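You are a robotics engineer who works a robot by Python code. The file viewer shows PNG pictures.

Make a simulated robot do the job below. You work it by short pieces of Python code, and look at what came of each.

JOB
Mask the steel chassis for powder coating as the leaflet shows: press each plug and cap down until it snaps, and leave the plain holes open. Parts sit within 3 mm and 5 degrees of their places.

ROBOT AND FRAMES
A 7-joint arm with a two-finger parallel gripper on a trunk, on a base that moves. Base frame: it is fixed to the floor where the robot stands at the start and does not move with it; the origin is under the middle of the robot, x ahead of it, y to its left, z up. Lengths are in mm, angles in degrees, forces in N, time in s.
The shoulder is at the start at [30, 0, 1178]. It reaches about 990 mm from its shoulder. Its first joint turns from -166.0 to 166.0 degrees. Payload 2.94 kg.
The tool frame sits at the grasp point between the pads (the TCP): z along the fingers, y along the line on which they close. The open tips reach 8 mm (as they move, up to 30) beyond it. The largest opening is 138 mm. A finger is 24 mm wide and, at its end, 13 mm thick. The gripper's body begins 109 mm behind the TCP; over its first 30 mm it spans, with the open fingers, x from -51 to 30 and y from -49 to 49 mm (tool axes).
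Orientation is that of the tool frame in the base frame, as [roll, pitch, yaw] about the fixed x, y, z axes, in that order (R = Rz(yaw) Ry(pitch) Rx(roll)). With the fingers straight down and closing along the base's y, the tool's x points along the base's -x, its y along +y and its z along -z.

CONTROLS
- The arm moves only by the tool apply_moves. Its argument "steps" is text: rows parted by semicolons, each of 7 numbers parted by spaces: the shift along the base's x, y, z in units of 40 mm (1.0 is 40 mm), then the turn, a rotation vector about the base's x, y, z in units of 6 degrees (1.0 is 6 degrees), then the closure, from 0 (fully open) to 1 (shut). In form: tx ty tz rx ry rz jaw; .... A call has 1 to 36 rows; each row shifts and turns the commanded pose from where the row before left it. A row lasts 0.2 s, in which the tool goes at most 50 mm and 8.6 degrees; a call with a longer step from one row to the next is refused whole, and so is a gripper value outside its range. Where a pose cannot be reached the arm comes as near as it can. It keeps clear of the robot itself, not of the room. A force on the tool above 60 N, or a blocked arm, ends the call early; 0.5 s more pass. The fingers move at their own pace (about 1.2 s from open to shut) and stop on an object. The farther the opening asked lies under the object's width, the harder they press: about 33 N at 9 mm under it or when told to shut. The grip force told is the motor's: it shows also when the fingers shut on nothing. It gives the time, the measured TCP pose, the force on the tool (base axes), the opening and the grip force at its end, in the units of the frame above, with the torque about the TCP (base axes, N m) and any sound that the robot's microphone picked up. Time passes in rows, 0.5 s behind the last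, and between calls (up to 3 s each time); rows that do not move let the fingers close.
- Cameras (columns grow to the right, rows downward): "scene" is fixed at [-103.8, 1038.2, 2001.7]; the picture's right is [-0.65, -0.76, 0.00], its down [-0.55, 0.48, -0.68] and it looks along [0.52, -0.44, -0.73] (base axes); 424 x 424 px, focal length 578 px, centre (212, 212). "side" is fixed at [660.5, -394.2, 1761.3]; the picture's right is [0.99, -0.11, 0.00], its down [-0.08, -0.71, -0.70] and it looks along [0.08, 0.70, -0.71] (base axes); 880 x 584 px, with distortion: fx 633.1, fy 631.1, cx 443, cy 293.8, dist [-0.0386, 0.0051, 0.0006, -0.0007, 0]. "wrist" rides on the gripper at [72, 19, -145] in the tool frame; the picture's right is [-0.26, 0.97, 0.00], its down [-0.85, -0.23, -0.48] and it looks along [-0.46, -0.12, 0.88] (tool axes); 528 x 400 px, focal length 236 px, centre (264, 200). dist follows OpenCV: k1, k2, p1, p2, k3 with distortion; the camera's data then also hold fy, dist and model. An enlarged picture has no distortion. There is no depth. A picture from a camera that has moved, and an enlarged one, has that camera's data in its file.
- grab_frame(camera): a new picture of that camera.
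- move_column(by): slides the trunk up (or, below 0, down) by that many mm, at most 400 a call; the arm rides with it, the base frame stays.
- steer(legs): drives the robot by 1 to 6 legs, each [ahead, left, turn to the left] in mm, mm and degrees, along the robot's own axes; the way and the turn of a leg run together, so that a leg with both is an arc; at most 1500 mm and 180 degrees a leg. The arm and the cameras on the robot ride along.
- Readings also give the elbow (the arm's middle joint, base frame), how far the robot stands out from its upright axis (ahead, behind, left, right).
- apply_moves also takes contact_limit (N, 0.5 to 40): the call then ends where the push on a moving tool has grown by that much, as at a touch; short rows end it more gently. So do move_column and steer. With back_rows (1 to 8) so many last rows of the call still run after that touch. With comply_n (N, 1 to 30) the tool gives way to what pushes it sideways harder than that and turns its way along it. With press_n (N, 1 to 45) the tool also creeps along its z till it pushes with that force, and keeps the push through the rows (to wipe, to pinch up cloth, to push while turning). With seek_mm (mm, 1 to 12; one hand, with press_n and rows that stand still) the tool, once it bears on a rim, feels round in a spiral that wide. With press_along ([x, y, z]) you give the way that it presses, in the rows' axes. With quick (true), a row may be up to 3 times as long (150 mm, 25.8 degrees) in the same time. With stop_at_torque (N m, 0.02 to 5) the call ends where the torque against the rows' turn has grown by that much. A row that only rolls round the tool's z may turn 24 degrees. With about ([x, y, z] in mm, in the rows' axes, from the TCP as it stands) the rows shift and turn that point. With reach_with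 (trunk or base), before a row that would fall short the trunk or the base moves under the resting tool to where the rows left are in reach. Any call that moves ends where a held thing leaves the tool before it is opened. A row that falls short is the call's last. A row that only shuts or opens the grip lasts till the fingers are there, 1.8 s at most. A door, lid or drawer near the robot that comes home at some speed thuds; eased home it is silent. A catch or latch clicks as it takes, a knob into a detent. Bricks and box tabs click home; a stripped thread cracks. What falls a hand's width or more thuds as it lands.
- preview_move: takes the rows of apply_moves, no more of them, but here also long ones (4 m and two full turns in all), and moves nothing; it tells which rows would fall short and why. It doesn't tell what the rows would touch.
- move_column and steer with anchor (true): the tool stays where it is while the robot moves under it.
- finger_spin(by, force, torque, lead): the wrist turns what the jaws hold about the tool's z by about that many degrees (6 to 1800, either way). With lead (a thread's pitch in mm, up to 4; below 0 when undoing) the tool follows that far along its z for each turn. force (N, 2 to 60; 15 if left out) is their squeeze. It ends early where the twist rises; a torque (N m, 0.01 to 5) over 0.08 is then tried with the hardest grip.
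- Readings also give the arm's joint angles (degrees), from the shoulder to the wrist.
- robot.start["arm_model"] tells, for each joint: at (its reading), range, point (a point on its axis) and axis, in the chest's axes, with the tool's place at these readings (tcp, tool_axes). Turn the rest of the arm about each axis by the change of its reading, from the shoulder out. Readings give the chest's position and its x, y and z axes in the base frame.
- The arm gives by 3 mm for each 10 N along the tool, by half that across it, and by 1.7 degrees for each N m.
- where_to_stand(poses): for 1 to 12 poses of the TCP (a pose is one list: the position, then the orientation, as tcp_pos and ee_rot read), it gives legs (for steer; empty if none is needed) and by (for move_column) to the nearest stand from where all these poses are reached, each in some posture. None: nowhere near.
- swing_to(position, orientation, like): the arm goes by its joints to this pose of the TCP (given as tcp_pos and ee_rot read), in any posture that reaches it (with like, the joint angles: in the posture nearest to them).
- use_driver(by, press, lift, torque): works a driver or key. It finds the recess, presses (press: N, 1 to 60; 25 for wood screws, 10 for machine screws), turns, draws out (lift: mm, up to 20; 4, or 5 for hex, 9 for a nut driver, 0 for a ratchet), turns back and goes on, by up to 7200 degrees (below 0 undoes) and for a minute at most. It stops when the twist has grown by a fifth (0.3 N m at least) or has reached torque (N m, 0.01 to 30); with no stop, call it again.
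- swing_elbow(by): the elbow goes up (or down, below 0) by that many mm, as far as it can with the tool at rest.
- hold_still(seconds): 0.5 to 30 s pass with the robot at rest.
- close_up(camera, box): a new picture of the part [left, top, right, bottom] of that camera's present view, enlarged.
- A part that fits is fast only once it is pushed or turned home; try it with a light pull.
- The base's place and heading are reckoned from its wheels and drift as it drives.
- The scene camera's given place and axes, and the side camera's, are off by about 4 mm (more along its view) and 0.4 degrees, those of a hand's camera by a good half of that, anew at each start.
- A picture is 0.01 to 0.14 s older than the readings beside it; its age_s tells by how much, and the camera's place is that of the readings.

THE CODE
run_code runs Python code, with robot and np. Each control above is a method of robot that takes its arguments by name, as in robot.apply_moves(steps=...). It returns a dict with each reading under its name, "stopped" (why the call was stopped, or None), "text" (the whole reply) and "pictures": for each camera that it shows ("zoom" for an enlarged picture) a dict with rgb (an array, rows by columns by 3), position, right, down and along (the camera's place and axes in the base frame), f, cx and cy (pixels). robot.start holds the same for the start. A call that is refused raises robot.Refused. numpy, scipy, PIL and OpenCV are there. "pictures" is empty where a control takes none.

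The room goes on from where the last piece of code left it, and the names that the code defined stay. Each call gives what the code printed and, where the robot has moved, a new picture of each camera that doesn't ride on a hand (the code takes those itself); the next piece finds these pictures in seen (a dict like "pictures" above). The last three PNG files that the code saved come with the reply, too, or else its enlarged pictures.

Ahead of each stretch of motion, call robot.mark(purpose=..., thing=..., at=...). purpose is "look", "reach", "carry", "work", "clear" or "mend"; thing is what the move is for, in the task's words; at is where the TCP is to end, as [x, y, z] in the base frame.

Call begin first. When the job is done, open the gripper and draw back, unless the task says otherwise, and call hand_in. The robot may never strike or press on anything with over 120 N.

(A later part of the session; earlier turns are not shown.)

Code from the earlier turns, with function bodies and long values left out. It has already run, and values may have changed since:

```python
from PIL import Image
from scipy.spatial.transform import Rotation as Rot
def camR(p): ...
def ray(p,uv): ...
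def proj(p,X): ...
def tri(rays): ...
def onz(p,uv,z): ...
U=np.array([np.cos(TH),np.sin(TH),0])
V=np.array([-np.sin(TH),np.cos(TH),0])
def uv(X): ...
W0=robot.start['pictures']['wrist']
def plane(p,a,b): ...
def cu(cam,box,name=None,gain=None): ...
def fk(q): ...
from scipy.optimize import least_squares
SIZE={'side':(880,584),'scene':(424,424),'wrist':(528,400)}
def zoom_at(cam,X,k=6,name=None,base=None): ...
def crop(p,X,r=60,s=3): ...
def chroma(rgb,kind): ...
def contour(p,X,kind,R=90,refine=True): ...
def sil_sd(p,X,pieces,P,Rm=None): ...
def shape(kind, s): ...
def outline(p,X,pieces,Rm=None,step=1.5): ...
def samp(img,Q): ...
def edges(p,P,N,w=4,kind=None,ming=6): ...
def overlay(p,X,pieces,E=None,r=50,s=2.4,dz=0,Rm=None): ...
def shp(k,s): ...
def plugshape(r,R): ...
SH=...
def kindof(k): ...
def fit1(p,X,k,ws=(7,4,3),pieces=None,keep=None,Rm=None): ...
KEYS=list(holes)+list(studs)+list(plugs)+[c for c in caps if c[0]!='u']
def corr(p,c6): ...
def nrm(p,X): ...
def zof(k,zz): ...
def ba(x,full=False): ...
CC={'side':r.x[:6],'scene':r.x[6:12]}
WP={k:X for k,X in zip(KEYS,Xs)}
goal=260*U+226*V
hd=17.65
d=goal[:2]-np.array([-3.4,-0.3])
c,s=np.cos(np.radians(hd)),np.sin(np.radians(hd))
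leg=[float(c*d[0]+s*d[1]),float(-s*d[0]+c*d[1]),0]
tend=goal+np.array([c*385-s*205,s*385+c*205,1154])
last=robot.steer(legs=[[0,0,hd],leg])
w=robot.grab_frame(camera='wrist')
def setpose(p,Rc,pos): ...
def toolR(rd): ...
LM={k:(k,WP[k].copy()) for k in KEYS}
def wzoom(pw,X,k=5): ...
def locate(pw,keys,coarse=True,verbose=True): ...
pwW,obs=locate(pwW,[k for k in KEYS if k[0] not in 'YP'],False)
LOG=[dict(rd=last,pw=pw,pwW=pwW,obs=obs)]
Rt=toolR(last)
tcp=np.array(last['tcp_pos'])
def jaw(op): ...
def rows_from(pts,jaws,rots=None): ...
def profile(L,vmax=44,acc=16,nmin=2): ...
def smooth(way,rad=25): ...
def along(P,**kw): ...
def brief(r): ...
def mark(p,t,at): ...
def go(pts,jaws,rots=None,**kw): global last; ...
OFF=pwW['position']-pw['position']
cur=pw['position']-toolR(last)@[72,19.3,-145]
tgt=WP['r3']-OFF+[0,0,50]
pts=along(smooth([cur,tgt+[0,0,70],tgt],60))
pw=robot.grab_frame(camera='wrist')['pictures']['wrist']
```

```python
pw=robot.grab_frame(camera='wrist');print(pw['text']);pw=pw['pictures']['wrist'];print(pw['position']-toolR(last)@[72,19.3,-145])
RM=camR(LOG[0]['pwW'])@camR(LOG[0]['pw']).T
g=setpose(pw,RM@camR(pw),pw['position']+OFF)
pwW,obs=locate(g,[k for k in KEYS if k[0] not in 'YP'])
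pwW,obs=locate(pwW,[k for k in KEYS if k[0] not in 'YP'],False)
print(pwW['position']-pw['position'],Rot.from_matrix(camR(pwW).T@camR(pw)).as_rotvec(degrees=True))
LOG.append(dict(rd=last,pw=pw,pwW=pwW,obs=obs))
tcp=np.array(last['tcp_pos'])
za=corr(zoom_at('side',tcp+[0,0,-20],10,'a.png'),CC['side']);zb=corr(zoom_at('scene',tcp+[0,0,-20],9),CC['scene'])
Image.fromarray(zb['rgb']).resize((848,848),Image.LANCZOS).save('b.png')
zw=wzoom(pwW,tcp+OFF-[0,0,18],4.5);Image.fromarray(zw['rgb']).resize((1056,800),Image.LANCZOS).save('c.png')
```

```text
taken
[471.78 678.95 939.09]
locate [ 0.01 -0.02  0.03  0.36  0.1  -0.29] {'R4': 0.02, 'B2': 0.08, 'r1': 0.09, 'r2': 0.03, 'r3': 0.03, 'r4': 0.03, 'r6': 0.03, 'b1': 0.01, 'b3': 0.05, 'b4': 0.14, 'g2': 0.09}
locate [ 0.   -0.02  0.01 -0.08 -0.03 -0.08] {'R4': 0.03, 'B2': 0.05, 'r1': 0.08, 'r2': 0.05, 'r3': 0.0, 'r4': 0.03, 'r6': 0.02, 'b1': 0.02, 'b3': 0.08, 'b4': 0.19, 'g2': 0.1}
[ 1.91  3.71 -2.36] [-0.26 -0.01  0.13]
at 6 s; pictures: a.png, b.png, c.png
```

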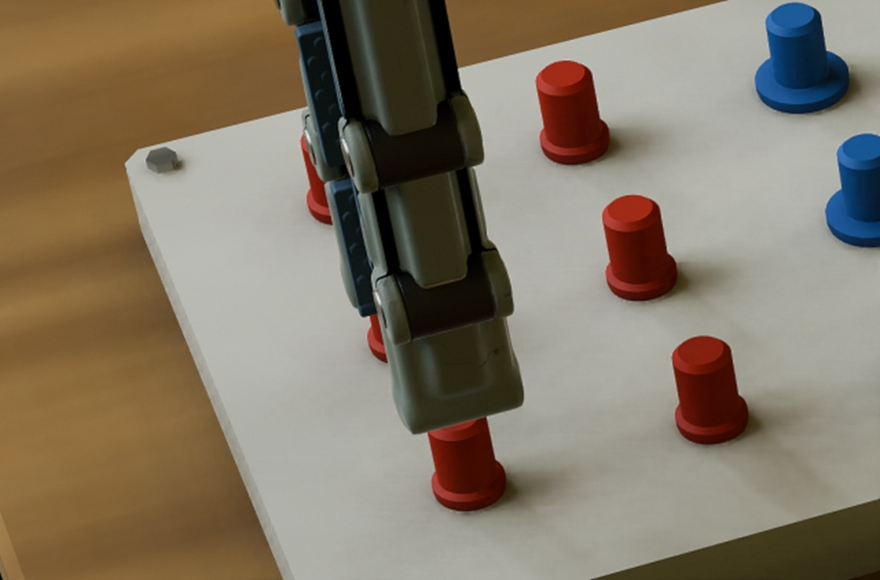

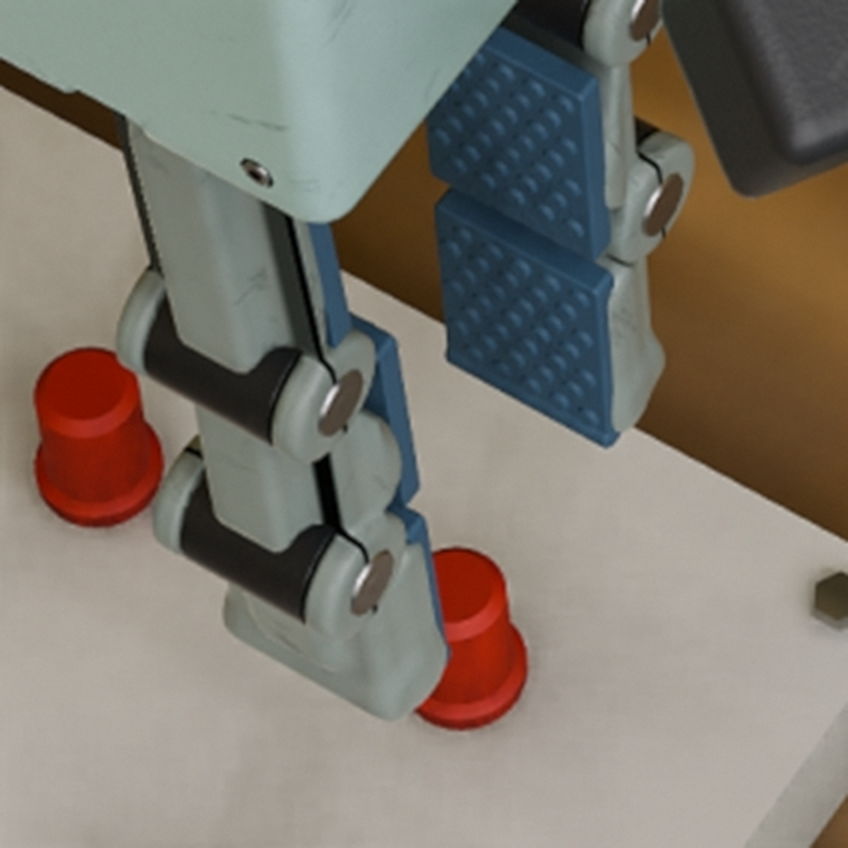

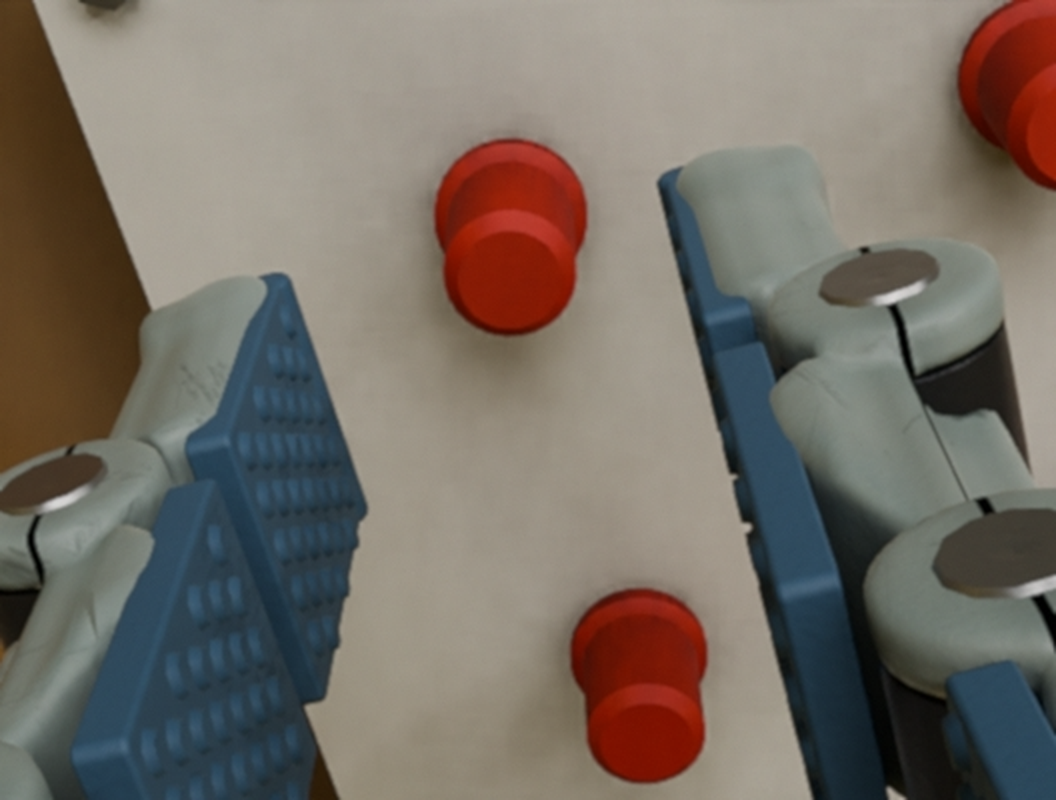

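```python
h=lambda a:(a[0]/2,a[1]/2)
Q={}
for n,(a,b) in {'Lbn':((287,274),(610,446)),'Lbf':((367,512),(446,358)),'Ltn':((232,440),(604,292)),'Ltf':((324,698),(437,205))}.items():
    Q[n],e=tri([ray(zw,h(a)),ray(zb,h(b))]);print(n,uv(Q[n]),e)
for n,(a,b) in {'Rbn':((658,180),(361,316)),'Rtn':((706,322),(332,194))}.items():
    Q[n],e=tri([ray(zw,h(a)),ray(za,b)]);print(n,uv(Q[n]),e)
Q['pinL'],e=tri([ray(zw,h((51,482))),ray(zb,h((666,205)))]);print(uv(Q['pinL']),e)
Q['pinR'],e=tri([ray(zw,h((879,275))),ray(zb,h((375,582)))]);print(uv(Q['pinR']),e)
RCT=camR(W0)@toolR(robot.start)
print(np.round(RCT,4).tolist(),np.round(camR(pw)@toolR(last),4).tolist())
print('tcp in W nominal',uv(pwW['position']-toolR(last)@[72,19.3,-145]),'plug',uv(WP['r3']))
```

```text
Lbn [646.85 486.54 910.27] [0.1, 0.1]
Lbf [671.27 485.85 909.03] [0.1, 0.1]
Ltn [645.5  486.5  945.62] [0.3, 0.3]
Ltf [670.71 484.62 941.32] [0.2, 0.2]
Rbn [647.86 519.04 908.98] [0.1, 0.1]
Rtn [647.82 520.61 941.18] [0.3, 0.3]
[644.94 473.37 946.91] [0.1, 0.1]
[646.29 532.83 945.47] [0.1, 0.1]
[[-0.2612, 0.9653, 0.0008], [-0.8481, -0.2291, -0.4777], [-0.4609, -0.1255, 0.8785]] [[-0.2636, 0.9646, -0.0032], [-0.8484, -0.2335, -0.4751], [-0.459, -0.1225, 0.8799]]
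tcp in W nominal [661.46 502.86 936.73] plug [660.77 502.32 888.38]
at 6 s; pictures: none, as the robot has not moved
```

```python
ph,tl=np.radians(15.15),np.radians(28.5)
RCT=np.array([[-np.sin(ph),np.cos(ph),0],[-np.cos(tl)*np.cos(ph),-np.cos(tl)*np.sin(ph),-np.sin(tl)],[-np.sin(tl)*np.cos(ph),-np.sin(tl)*np.sin(ph),np.cos(tl)]])
RM=Rot.from_matrix([camR(l['pwW'])@camR(l['pw']).T for l in LOG]).mean().as_matrix()
Rg=camR(pwW).T@RM@RCT
G0=659.4*U+502.8*V+[0,0,909.0]     # fingertip centre in W at 32 mm opening
CG=Rg.T@(G0-pwW['position']);print(CG,Rot.from_matrix(Rg).as_euler('xyz',degrees=True))
class St: pass
def look(skip=(),verbose=False,coarse=False):
    global OFF,S
    s=St();s.pw=robot.grab_frame(camera='wrist')['pictures']['wrist']
    g=setpose(s.pw,RM@camR(s.pw),s.pw['position']+OFF)
    ks=[n for n in LM if LM[n][0][0] not in 'YP' and n not in skip]
    g,_=locate(g,ks,True,False);s.cam,s.obs=locate(g,ks,False,verbose)
    s.R=camR(s.cam).T@RM@RCT;s.G=s.cam['position']+s.R@CG
    s.Rr=camR(s.pw).T@RCT;s.Gr=s.pw['position']+s.Rr@CG
    s.tcp=s.pw['position']-s.Rr@[72,19.3,-145];s.rd=last
    OFF=s.cam['position']-s.pw['position']
    print('look n',len(s.obs),'tip uv',uv(s.G),'tilt',np.degrees(uv(s.R[:,2])[:2]),'| W-robot',uv(s.G-s.Gr),'tiltR',np.degrees(uv(s.Rr[:,2])[:2]),'| cam-reading',uv(s.tcp-last['tcp_pos']))
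    S=s;HIST.append(s);return s
HIST=[]
def Rdown(yaw): return Rot.from_euler('xyz',[180,0,180+yaw],degrees=True).as_matrix()
def rots_to(pts,yaw,R0=None):
    rv=Rot.from_matrix(Rdown(yaw)@(S.R if R0 is None else R0).T).as_rotvec(degrees=True)
    d=np.linalg.norm(np.diff(pts,axis=0),axis=1);return np.outer(d/d.sum(),rv)
look()
T=WP['r3']+[0,0,-13]
pts=along(smooth([S.G,T+[0,0,20],T],8),acc=8)
mark('reach','red plug',S.tcp+T-S.G)
go(pts,jaw(26),rots_to(pts,17.5))
look(verbose=True);print('err',uv(S.G-T))
def wshot(name,k=4.5,dz=0):
    z=wzoom(S.cam,S.G+[0,0,dz],k);Image.fromarray(z['rgb']).resize((1056,800),Image.LANCZOS).save(name);return z
zw=wshot('a.png')
```

```text
[-70.13 -19.79 172.58] [ 179.99    0.04 -162.92]
look n 11 tip uv [659.4 502.8 909. ] tilt [0.03 0.01] | W-robot [ 3.03  2.95 -2.34] tiltR [0.02 0.01] | cam-reading [ 0.95 -1.02 -0.38]
t 7.1 tcp [473.5, 680.0, 905.7] rot [-179.9, 0.1, -162.4] F [-0.5, -0.1, 0.5] T [0.02, 0.01, -0.02] op 26.2 0.0 chest [183.0, 290.6, 1177.6] stop None []
locate [ 0.   -0.01 -0.01 -0.03 -0.01 -0.09] {'r1': 0.01, 'r2': 0.03, 'r3': 0.02, 'r4': 0.03, 'r5': 0.14, 'r6': 0.04, 'b1': 0.02, 'b3': 0.03}
look n 8 tip uv [661.27 502.79 876.  ] tilt [-0.08 -0.02] | W-robot [ 3.58  2.91 -3.28] tiltR [-0.05 -0.03] | cam-reading [-0.88 -0.03  1.15]
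err [0.5  0.46 0.62]
at 7 s; pictures: scene, side, a.png
```

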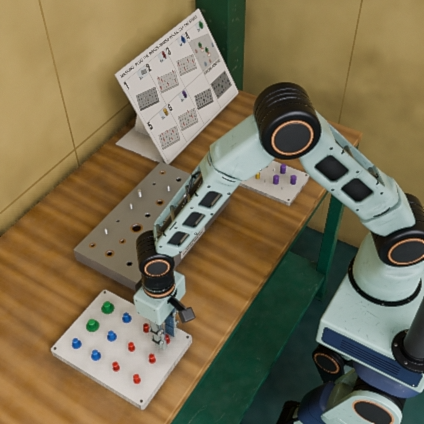

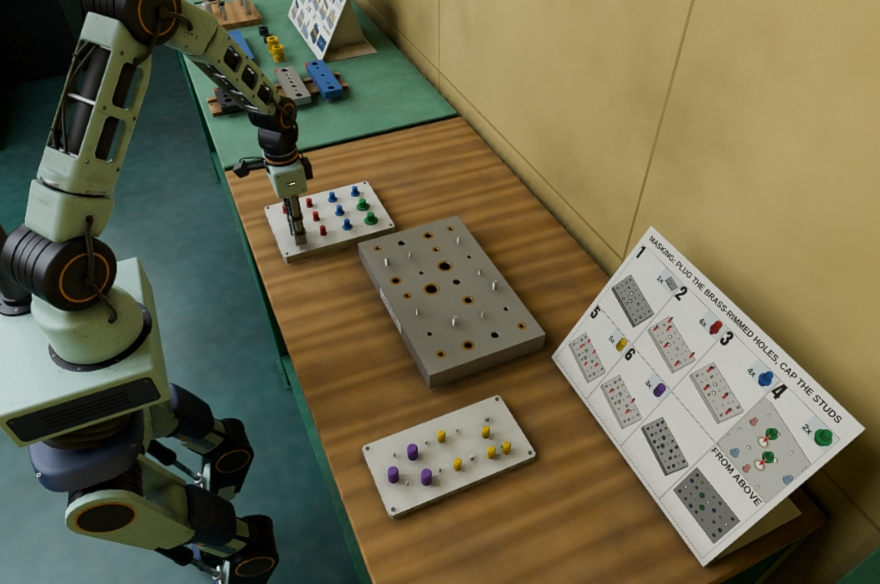

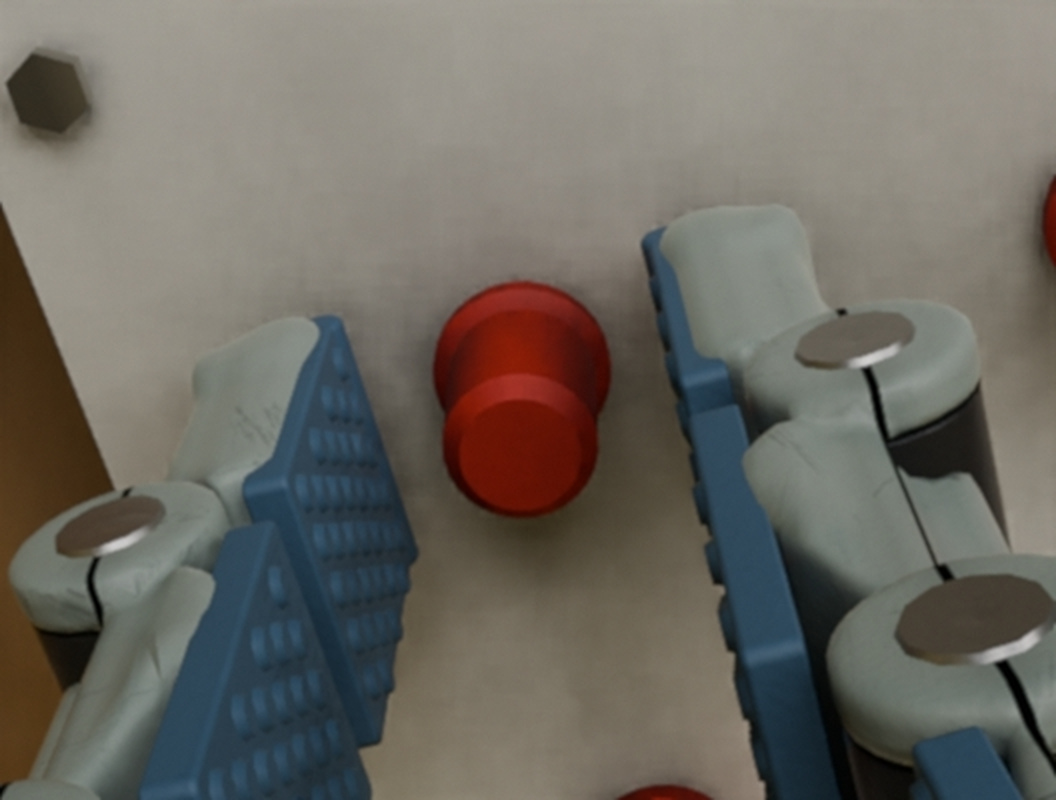

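```python
T=WP['r3']+[0,0,-14]
go(np.array([S.G,T,T]),[jaw(22),1.0])
look(skip=('r3',),verbose=True);print('err',uv(S.G-T))
zw=wshot('a.png')
zb=corr(zoom_at('scene',S.G,9),CC['scene']);Image.fromarray(zb['rgb']).resize((848,848),Image.LANCZOS).save('b.png')
X,e,fr,E=fit1(zw,WP['r3'],'r');print(uv(X-WP['r3']),e,fr)
```

```text
t 7.8 tcp [472.6, 679.6, 903.7] rot [-179.9, 0.1, -162.4] F [0.0, -0.9, 0.5] T [0.0, 0.01, 0.0] op 12.6 32.4 chest [183.0, 290.6, 1177.6] stop None []
locate [ 0.03  0.02 -0.    0.05 -0.11  0.06] {'r1': 0.02, 'r2': 0.03, 'r4': 0.03, 'r5': 0.04, 'b1': 0.0, 'b3': 0.01}
look n 6 tip uv [660.14 502.1  874.25] tilt [-0.04  0.03] | W-robot [ 2.56  2.52 -3.07] tiltR [-0.13 -0.15] | cam-reading [ 0.03 -0.16  1.19]
err [-0.63 -0.22 -0.13]
[ 0.34 -0.57  0.  ] 0.2818820649777649 0.5180180180180181
at 8 s; pictures: scene, side, a.png, b.png
```

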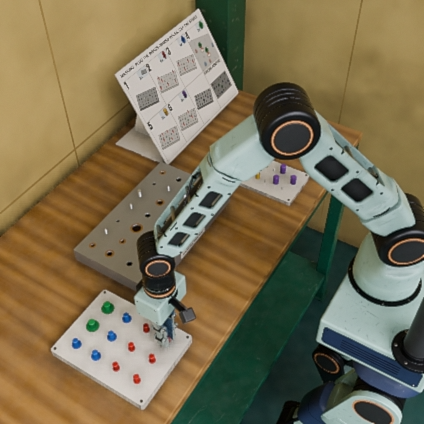

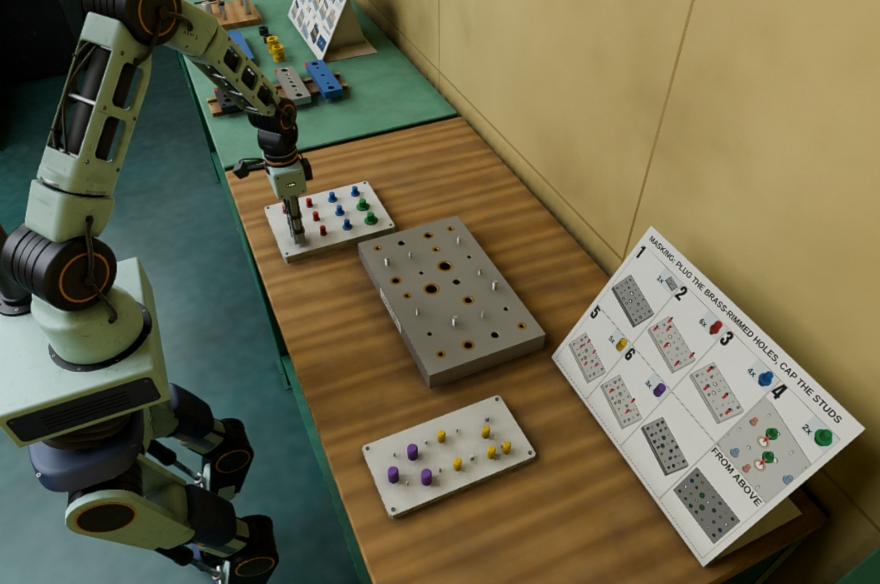

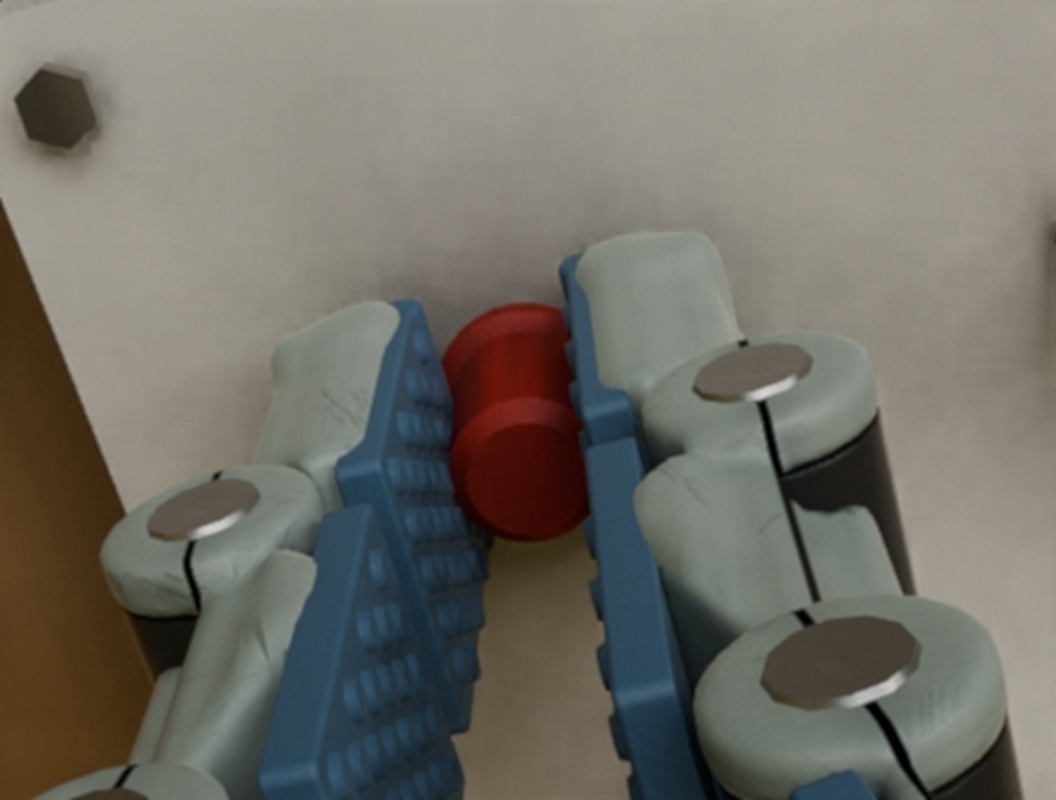

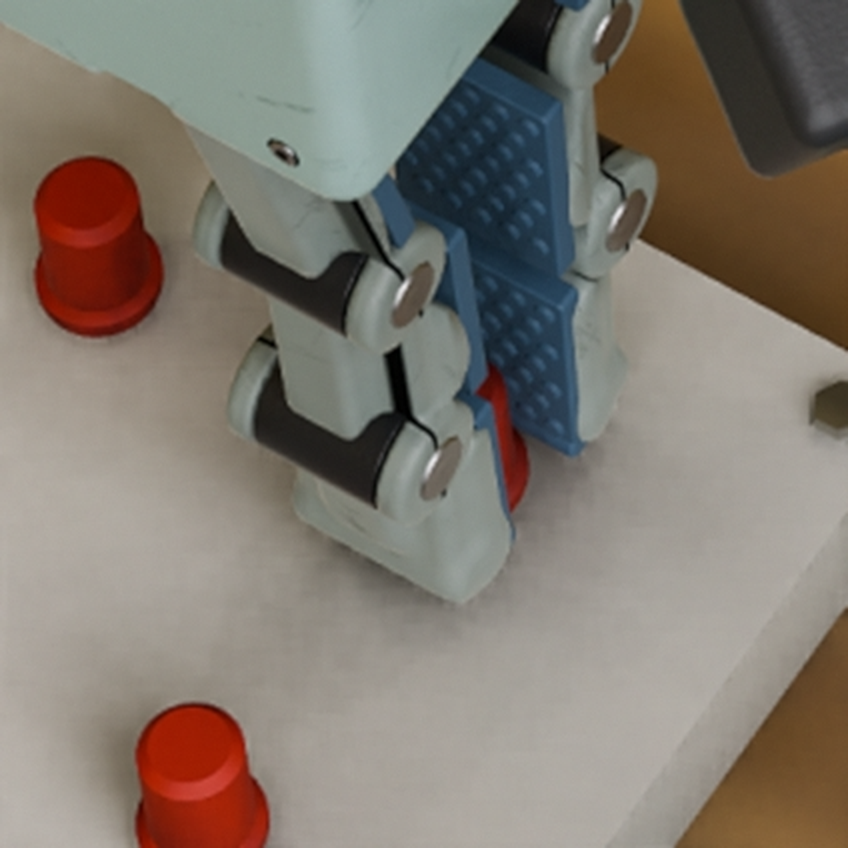

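```python
print('tip',uv(tri([ray(zw,h((418,301))),ray(zb,h((574,456)))])[0]))
def held(k,name=None):
    z=wzoom(S.cam,S.G+[0,0,3],6)
    X0=S.G-S.R[:,2]*HZ
    a=proj(z,X0+S.R[:,0])-proj(z,X0);a/=np.linalg.norm(a)
    keep=lambda P,N:np.abs(N@a)>.72
    Rm=S.R@np.diag([1,-1,-1.])
    X,e,fr,E=fit1(z,X0,k,(14,7,4,3),keep=keep,Rm=Rm)
    r=least_squares(lambda d:sil_sd(z,X+[d[0],d[1],0],SH[k[0]],E,Rot.from_rotvec(S.R[:,1]*np.radians(d[2])).as_matrix()@Rm),[.01,.01,.01],loss='cauchy',f_scale=.7)
    ax=(Rot.from_rotvec(S.R[:,1]*np.radians(r.x[2])).as_matrix()@Rm)[:,2];top=X+[r.x[0],r.x[1],0]
    S.top=X;S.top2=top;S.ax=ax;S.q=fr;S.lean=r.x[2]
    print('held in tool',S.R.T@(X-S.G),'fit',round(e,2),round(fr,2),'lean',round(r.x[2],2),'top uv',uv(X))
    if name: Image.fromarray(overlay(z,X,SH[k[0]],E,190,2,-10,Rm)).save(name)
    return X
HZ=WP['r3'][2]-S.G[2];held('r3');LM.pop('r3')
T=WP['R1']+[0,0,29]-np.r_[(S.top-S.G)[:2],0]
a=S.G.copy();a[2]=940;b=T.copy();b[2]=940
pts=along(smooth([S.G,a,b,T],25),acc=12)
mark('carry','red plug',S.tcp+T-S.G)
go(pts,1.0,rots_to(pts,17.5))
look(verbose=True);held('r3','a.png');print('err',uv(S.G-T))
zb=corr(zoom_at('scene',S.G-[0,0,10],9),CC['scene']);Image.fromarray(zb['rgb']).resize((848,848),Image.LANCZOS).save('b.png')
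za=corr(zoom_at('side',S.G-[0,0,10],10,'c.png'),CC['side'])
```

```text
tip [648.38 495.72 875.84]
held in tool [ -0.98  -0.39 -14.13] fit 0.27 0.86 lean 0.11 top uv [661.13 501.7  888.38]
t 10.3 tcp [642.0, 611.6, 945.7] rot [-179.9, 0.1, -162.3] F [0.4, 0.4, -0.3] T [0.02, 0.01, 0.02] op 12.6 32.4 chest [182.9, 290.6, 1177.6] stop None []
locate [-0.02  0.02 -0.    0.05  0.12  0.05] {'R2': 0.04, 'R4': 0.02, 'B1': 0.05, 'B2': 0.06, 'B3': 0.04, 'B4': 0.04, 'G2': 0.04, 'b2': 0.12, 'b3': 0.08, 'g1': 0.04, 'g2': 0.08}
look n 11 tip uv [801.4  386.04 917.27] tilt [-0.02 -0.05] | W-robot [ 4.83  3.46 -1.36] tiltR [-0.05 -0.2 ] | cam-reading [-1.11 -0.13  0.5 ]
held in tool [ -0.94  -0.28 -14.13] fit 0.34 0.65 lean 0.63 top uv [802.35 385.77 931.4 ]
err [1.68 0.1  0.11]
at 10 s; pictures: scene, side, a.png, b.png, c.png
```

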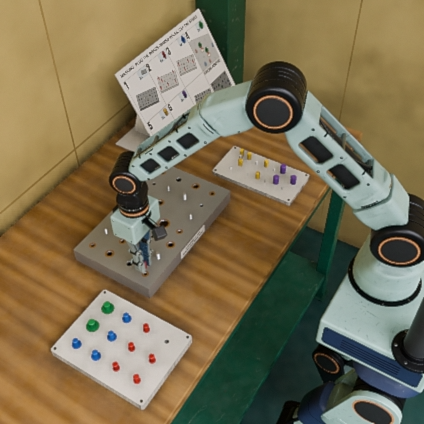

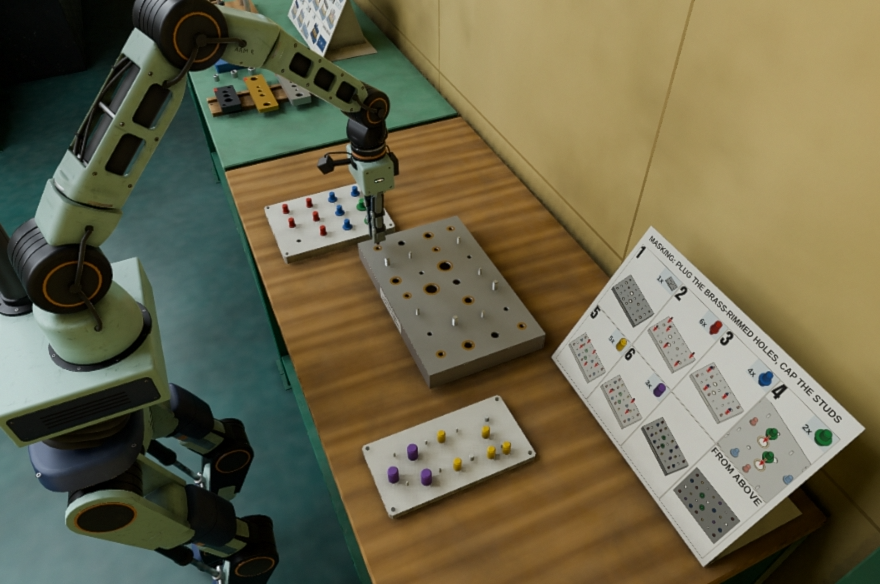

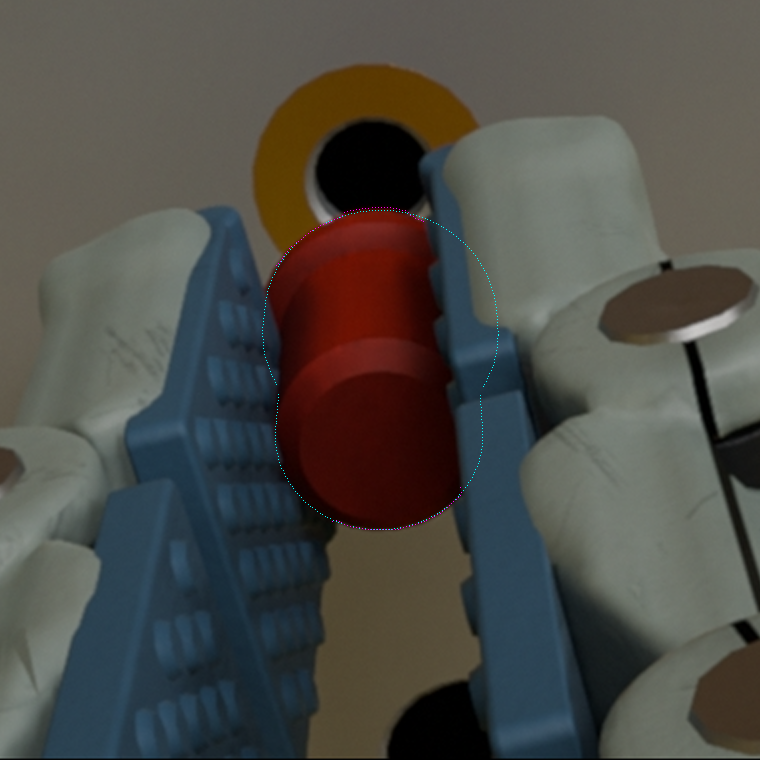

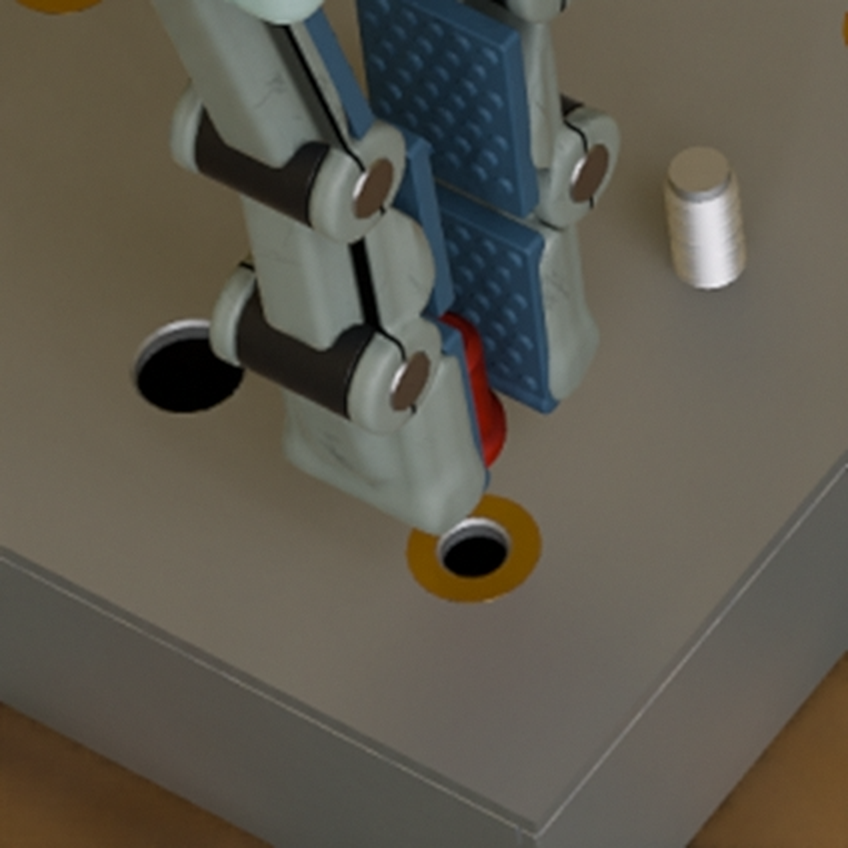

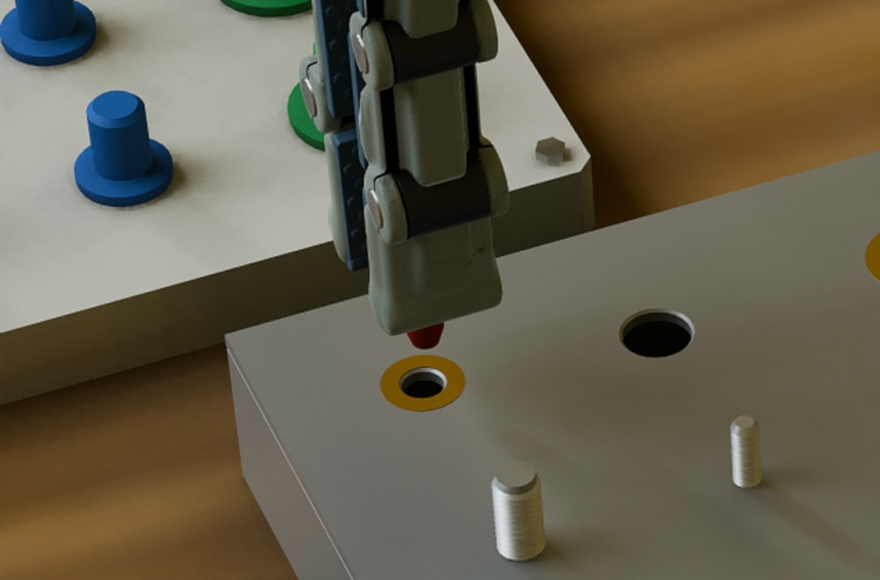

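```python
Xt,e=tri([ray(za,(425,341)),(S.top,np.array([0,0,1.]))]);print('stem tip',uv(Xt),e,'length',S.top[2]-20-Xt[2])
d=WP['R1']+[0,0,20]-S.top
pts=S.G+np.array([[0,0,0],[d[0]*.6,d[1]*.6,-2],[d[0],d[1],-6],[d[0],d[1],-10.5],[d[0],d[1],-15],[d[0],d[1],-19],[d[0],d[1],d[2]]])
mark('work','red plug',S.tcp+d)
go(pts,1.0,contact_limit=20)
look();held('r3','a.png');print('err',uv(S.top-WP['R1']-[0,0,20]))
```

```text
stem tip [802.24 385.8  899.39] [0.1, 0.1] length 12.013263535370697
t 11.8 tcp [638.7, 612.3, 927.7] rot [-179.9, 0.2, -162.3] F [-1.7, -0.7, 7.8] T [-0.02, 0.04, 0.02] op 12.6 32.6 chest [182.3, 290.1, 1177.7] stop None []
look n 10 tip uv [799.91 386.15 897.87] tilt [ 0.06 -0.01] | W-robot [ 4.27  3.34 -2.47] tiltR [ 0.08 -0.04] | cam-reading [ 0.81 -1.66  0.21]
held in tool [ -0.97  -0.35 -14.13] fit 0.22 0.86 lean 0.08 top uv [800.86 385.8  912.  ]
err [0.15 0.26 3.83]
at 12 s; pictures: scene, side, a.png
```

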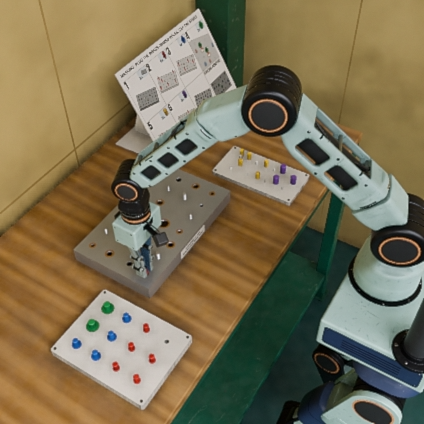

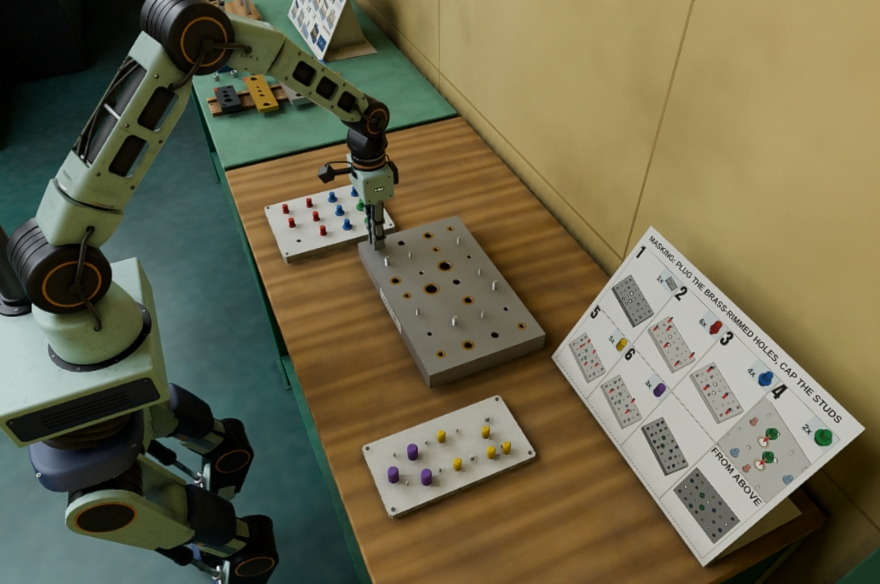

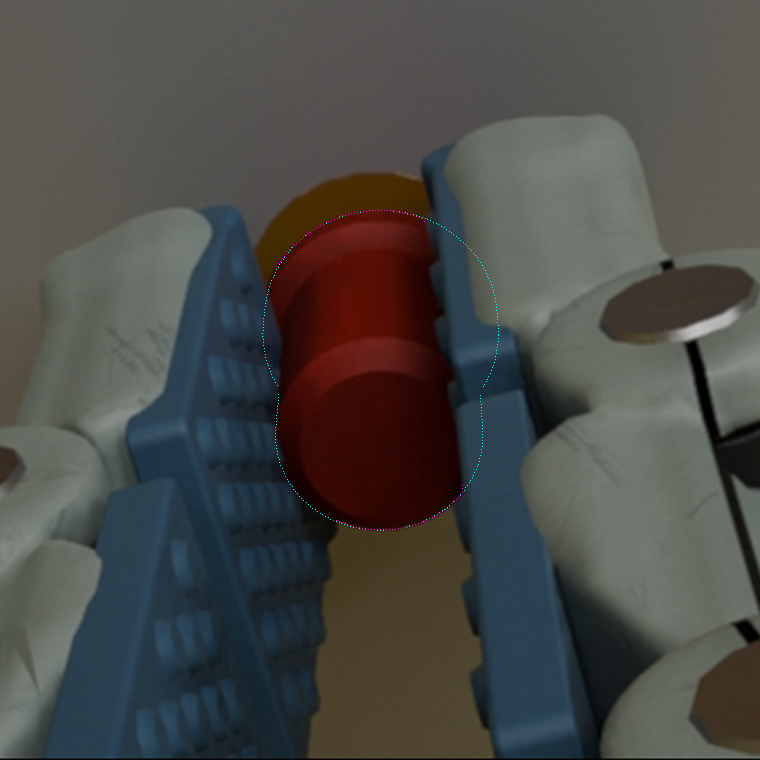

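```python
pts=S.G+np.outer(np.linspace(0,-9,4),[0,0,1])
mark('work','red plug',S.tcp-[0,0,3.8])
go(pts,1.0,contact_limit=30)
look();held('r3','a.png');print('err',uv(S.top-WP['R1']-[0,0,20]))
```

```text
t 12.6 tcp [639.4, 612.0, 923.3] rot [179.9, 0.3, -162.3] F [-0.9, -0.9, 16.9] T [0.01, 0.03, 0.0] op 12.6 33.1 chest [181.6, 291.0, 1177.6] stop None ['heard: snap']
look n 10 tip uv [799.87 386.   893.71] tilt [0.29 0.15] | W-robot [ 4.62  3.64 -1.3 ] tiltR [0.18 0.09] | cam-reading [-0.19 -1.67 -0.7 ]
held in tool [ -0.98  -0.38 -14.13] fit 0.18 0.91 lean 0.14 top uv [800.78 385.57 907.84]
err [ 0.07  0.03 -0.32]
at 13 s; pictures: scene, side, a.png
```

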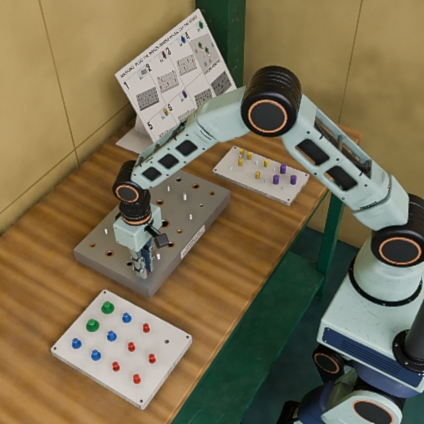

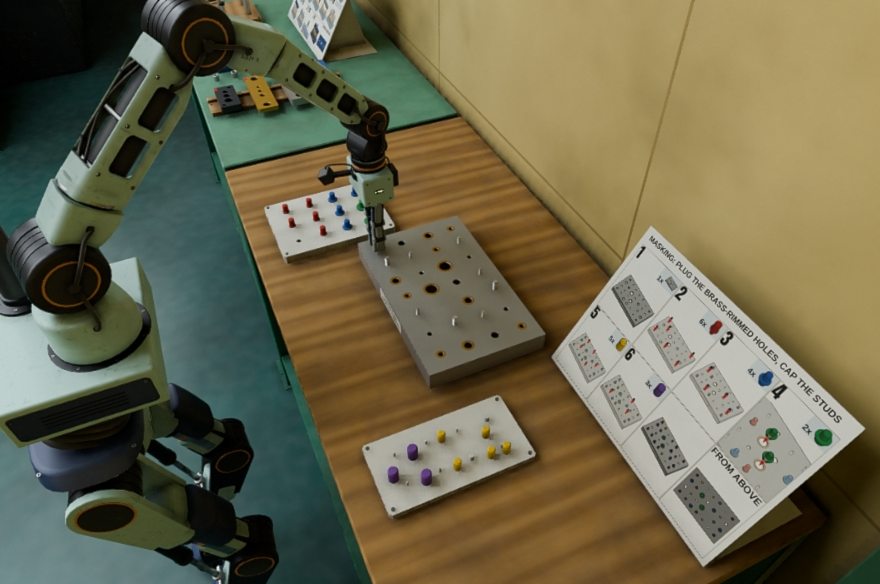

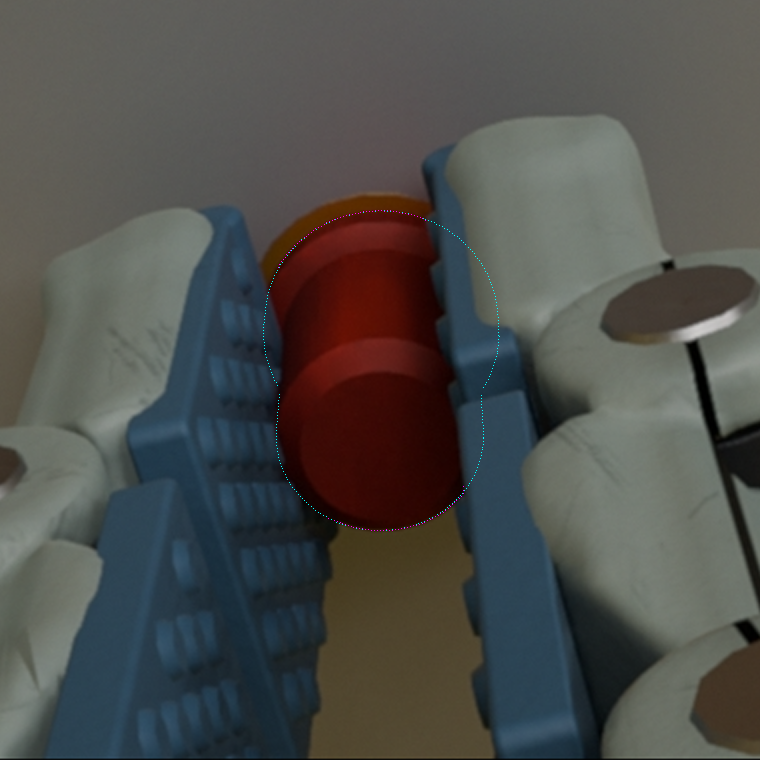

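```python
pts=S.G+np.outer([0,6,10.7],[0,0,1])
mark('work','red plug',S.tcp)
go(pts,1.0)
look();held('r3');print('err',uv(S.top-WP['R1']-[0,0,20]))
```

```text
t 13.2 tcp [639.5, 612.0, 923.4] rot [-180.0, 0.0, -162.3] F [1.5, 2.1, -4.4] T [0.12, -0.04, -0.04] op 12.6 32.9 chest [182.4, 291.4, 1177.6] stop None []
look n 10 tip uv [799.89 385.95 893.75] tilt [0.07 0.09] | W-robot [ 4.54  3.91 -2.24] tiltR [0.08 0.09] | cam-reading [-0.13 -1.96  0.17]
held in tool [ -0.99  -0.37 -14.13] fit 0.17 0.9 lean 0.14 top uv [800.86 385.56 907.88]
err [ 0.15  0.02 -0.29]
at 13 s; pictures: scene, side, 463_zoom.png, 464_zoom.png, 465_zoom.png
```

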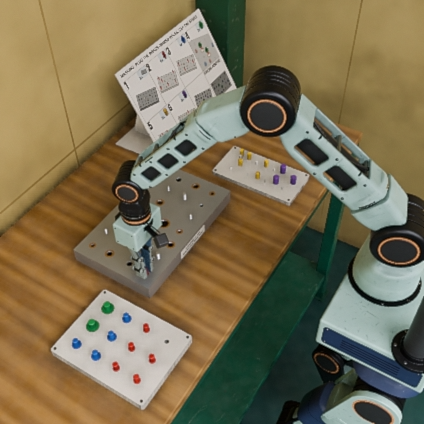

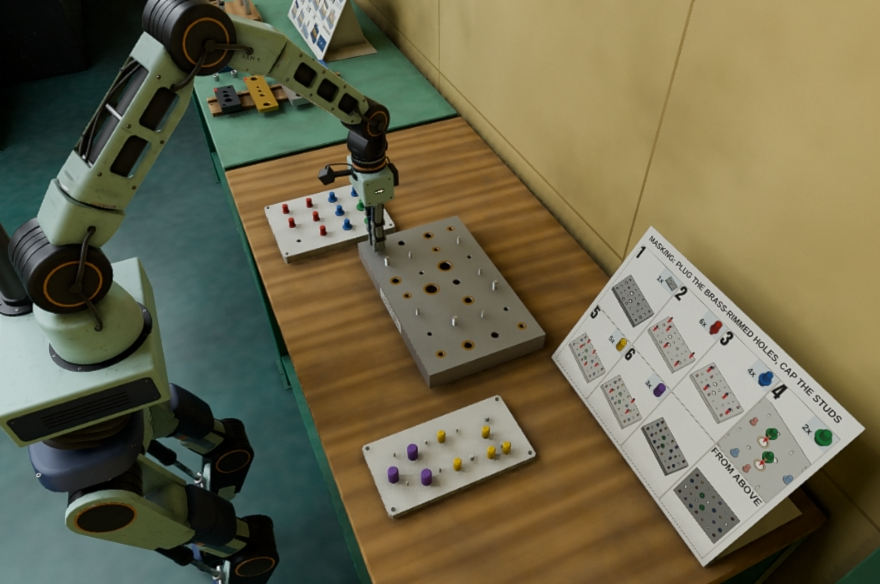

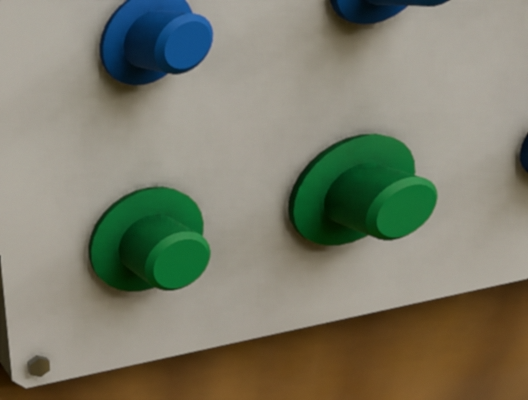

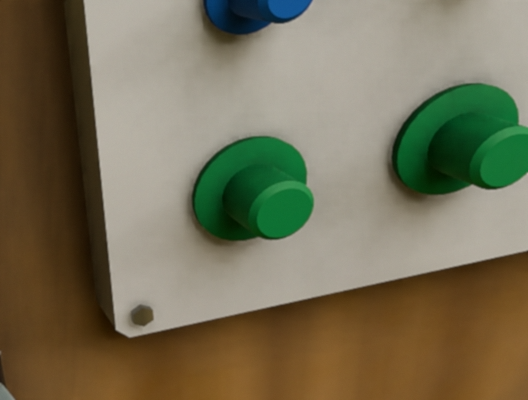

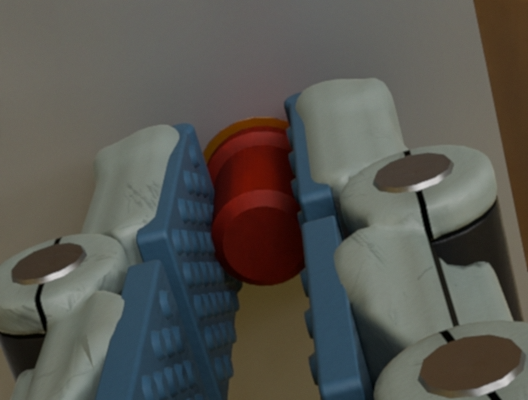

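```python
NAME={'r':'red plug','b':'blue plug','g':'green plug','y':'yellow cap','p':'purple cap'}
DIA={'r':12.8,'b':12.8,'g':16.5,'y':13,'p':17}
HT={'r':20,'b':20,'g':20,'y':22,'p':26}
ZC=WP['R1'][2];DONE={}
def seat(k,hole): return np.r_[WP[hole][:2],ZC+HT[k[0]]]
def release(k,hole,op=28):
    mark('clear',NAME[k[0]],S.tcp)
    go(np.array([S.G,S.G]),jaw(op))
    LM[hole]=(k,seat(k,hole)-[0,0,.1]);DONE[hole]=k
    assert last['opening']>DIA[k[0]]+6
    look()
def arc(A,B,z,rad=30):
    a=A.copy();a[2]=z;b=B.copy();b[2]=z
    return along(smooth([A,a,b,B],rad),acc=11)
def fetch(k,yaw=17.5,op=28,depth=14,z=945,bias=np.zeros(3)):
    T=WP[k]+[0,0,-depth+1.5]
    pts=arc(S.G,T+bias,z)
    mark('reach',NAME[k[0]],S.tcp+T-S.G-[0,0,1.5])
    go(pts,jaw(op),rots_to(pts,yaw));assert last['stopped'] is None
    look();print('fetch err',uv(S.G-T))
    assert np.linalg.norm(S.G-T)<4 and np.linalg.norm(last['ft_force'])<4
def grip(k,depth=14):
    global HZ
    T=WP[k]+[0,0,-depth]+0.35*S.R[:,1]
    go(np.array([S.G,T,T]),[jaw(DIA[k[0]]+10),1.0])
    X=LM.pop(k)[1];look();HZ=X[2]-S.G[2];held(k);S0_=S.R.T@(S.top-S.G)
    assert abs(last['opening']-DIA[k[0]])<2
    return S0_
def carry(k,hole,yaw=17.5,gap=7,z=950,bias=np.zeros(3)):
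    ins={'r':12,'b':12,'g':12,'y':16,'p':20}[k[0]]
    rel=Rdown(yaw)@S.R.T@(S.top-S.G)
    T=seat(k,hole)+[0,0,ins+gap]-rel
    pts=arc(S.G,T+bias,z)
    mark('carry',NAME[k[0]],S.tcp+T-S.G)
    rots=rots_to(pts,yaw);rots[2]+=rots[0];rots[3]+=rots[1];rots[:2]=0
    pv=robot.preview_move(steps=rows_from(pts,1.0,rots))['text'];assert 'every row' in pv,pv
    go(pts,1.0,rots);assert last['stopped'] is None
    look(verbose=True);held(k,'a.png');print('carry err',uv(S.G-T),'joints',last['joint angles'])
release('r3','R1');fetch('r6',bias=1.0*U);grip('r6');carry('r6','R2',bias=-1.5*U)
za=corr(zoom_at('side',S.G-[0,0,10],10,'b.png'),CC['side'])
```

```text
t 14.4 tcp [639.4, 612.0, 923.4] rot [-180.0, 0.0, -162.3] F [0.4, 0.1, 0.0] T [-0.03, -0.02, -0.02] op 28.0 0.1 chest [182.0, 291.5, 1178.5] stop None ['mean force: [0.14, 0.07, -0.1]']
look n 10 tip uv [799.79 385.89 893.79] tilt [0.1  0.12] | W-robot [ 4.48  3.87 -2.22] tiltR [0.1  0.11] | cam-reading [-0.1  -2.01  0.19]
t 16.8 tcp [524.5, 694.1, 907.2] rot [-180.0, 0.0, -162.4] F [0.4, 0.0, 1.0] T [0.02, -0.02, 0.01] op 28.0 0.0 chest [182.0, 291.5, 1178.5] stop None []
look n 11 tip uv [715.62 501.36 877.71] tilt [0.01 0.1 ] | W-robot [ 3.28  2.89 -3.46] tiltR [0.04 0.01] | cam-reading [0.87 0.9  1.55]
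fetch err [-0.42 -0.63  1.82]
t 17.7 tcp [524.4, 696.0, 905.0] rot [-179.8, -0.3, -162.4] F [-0.5, 0.4, 0.2] T [-0.01, -0.02, -0.02] op 12.7 32.7 chest [182.0, 291.5, 1178.5] stop None []
look n 10 tip uv [714.99 501.89 875.24] tilt [-0.45 -0.15] | W-robot [ 4.11  2.42 -2.14] tiltR [-0.33 -0.17] | cam-reading [-0.9   0.14 -0.06]
held in tool [ -1.18  -0.35 -13.15] fit 0.18 0.9 lean -0.25 top uv [716.27 501.57 888.38]
t 20.7 tcp [799.6, 657.1, 943.5] rot [-180.0, 0.5, -162.8] F [-0.9, 0.0, -1.0] T [0.04, 0.01, 0.02] op 12.7 32.8 chest [182.0, 291.5, 1178.5] stop None []
locate [-0.02  0.02 -0.03  0.2   0.04 -0.08] {'R3': 0.03, 'B1': 0.03, 'B3': 0.03, 'G1': 0.02, 'G2': 0.03}
look n 5 tip uv [966.09 380.48 914.37] tilt [0.56 0.04] | W-robot [ 3.82  2.05 -0.6 ] tiltR [ 0.44 -0.02] | cam-reading [ 0.41  1.05 -0.94]
held in tool [ -1.08  -0.27 -13.13] fit 0.43 0.63 lean 0.46 top uv [967.03 380.19 927.51]
carry err [ 0.83 -0.11  0.35] joints [-13.2, 65.9, 2.7, 42.6, -2.9, 71.1, 15.2]
at 21 s; pictures: scene, side, a.png, b.png
```

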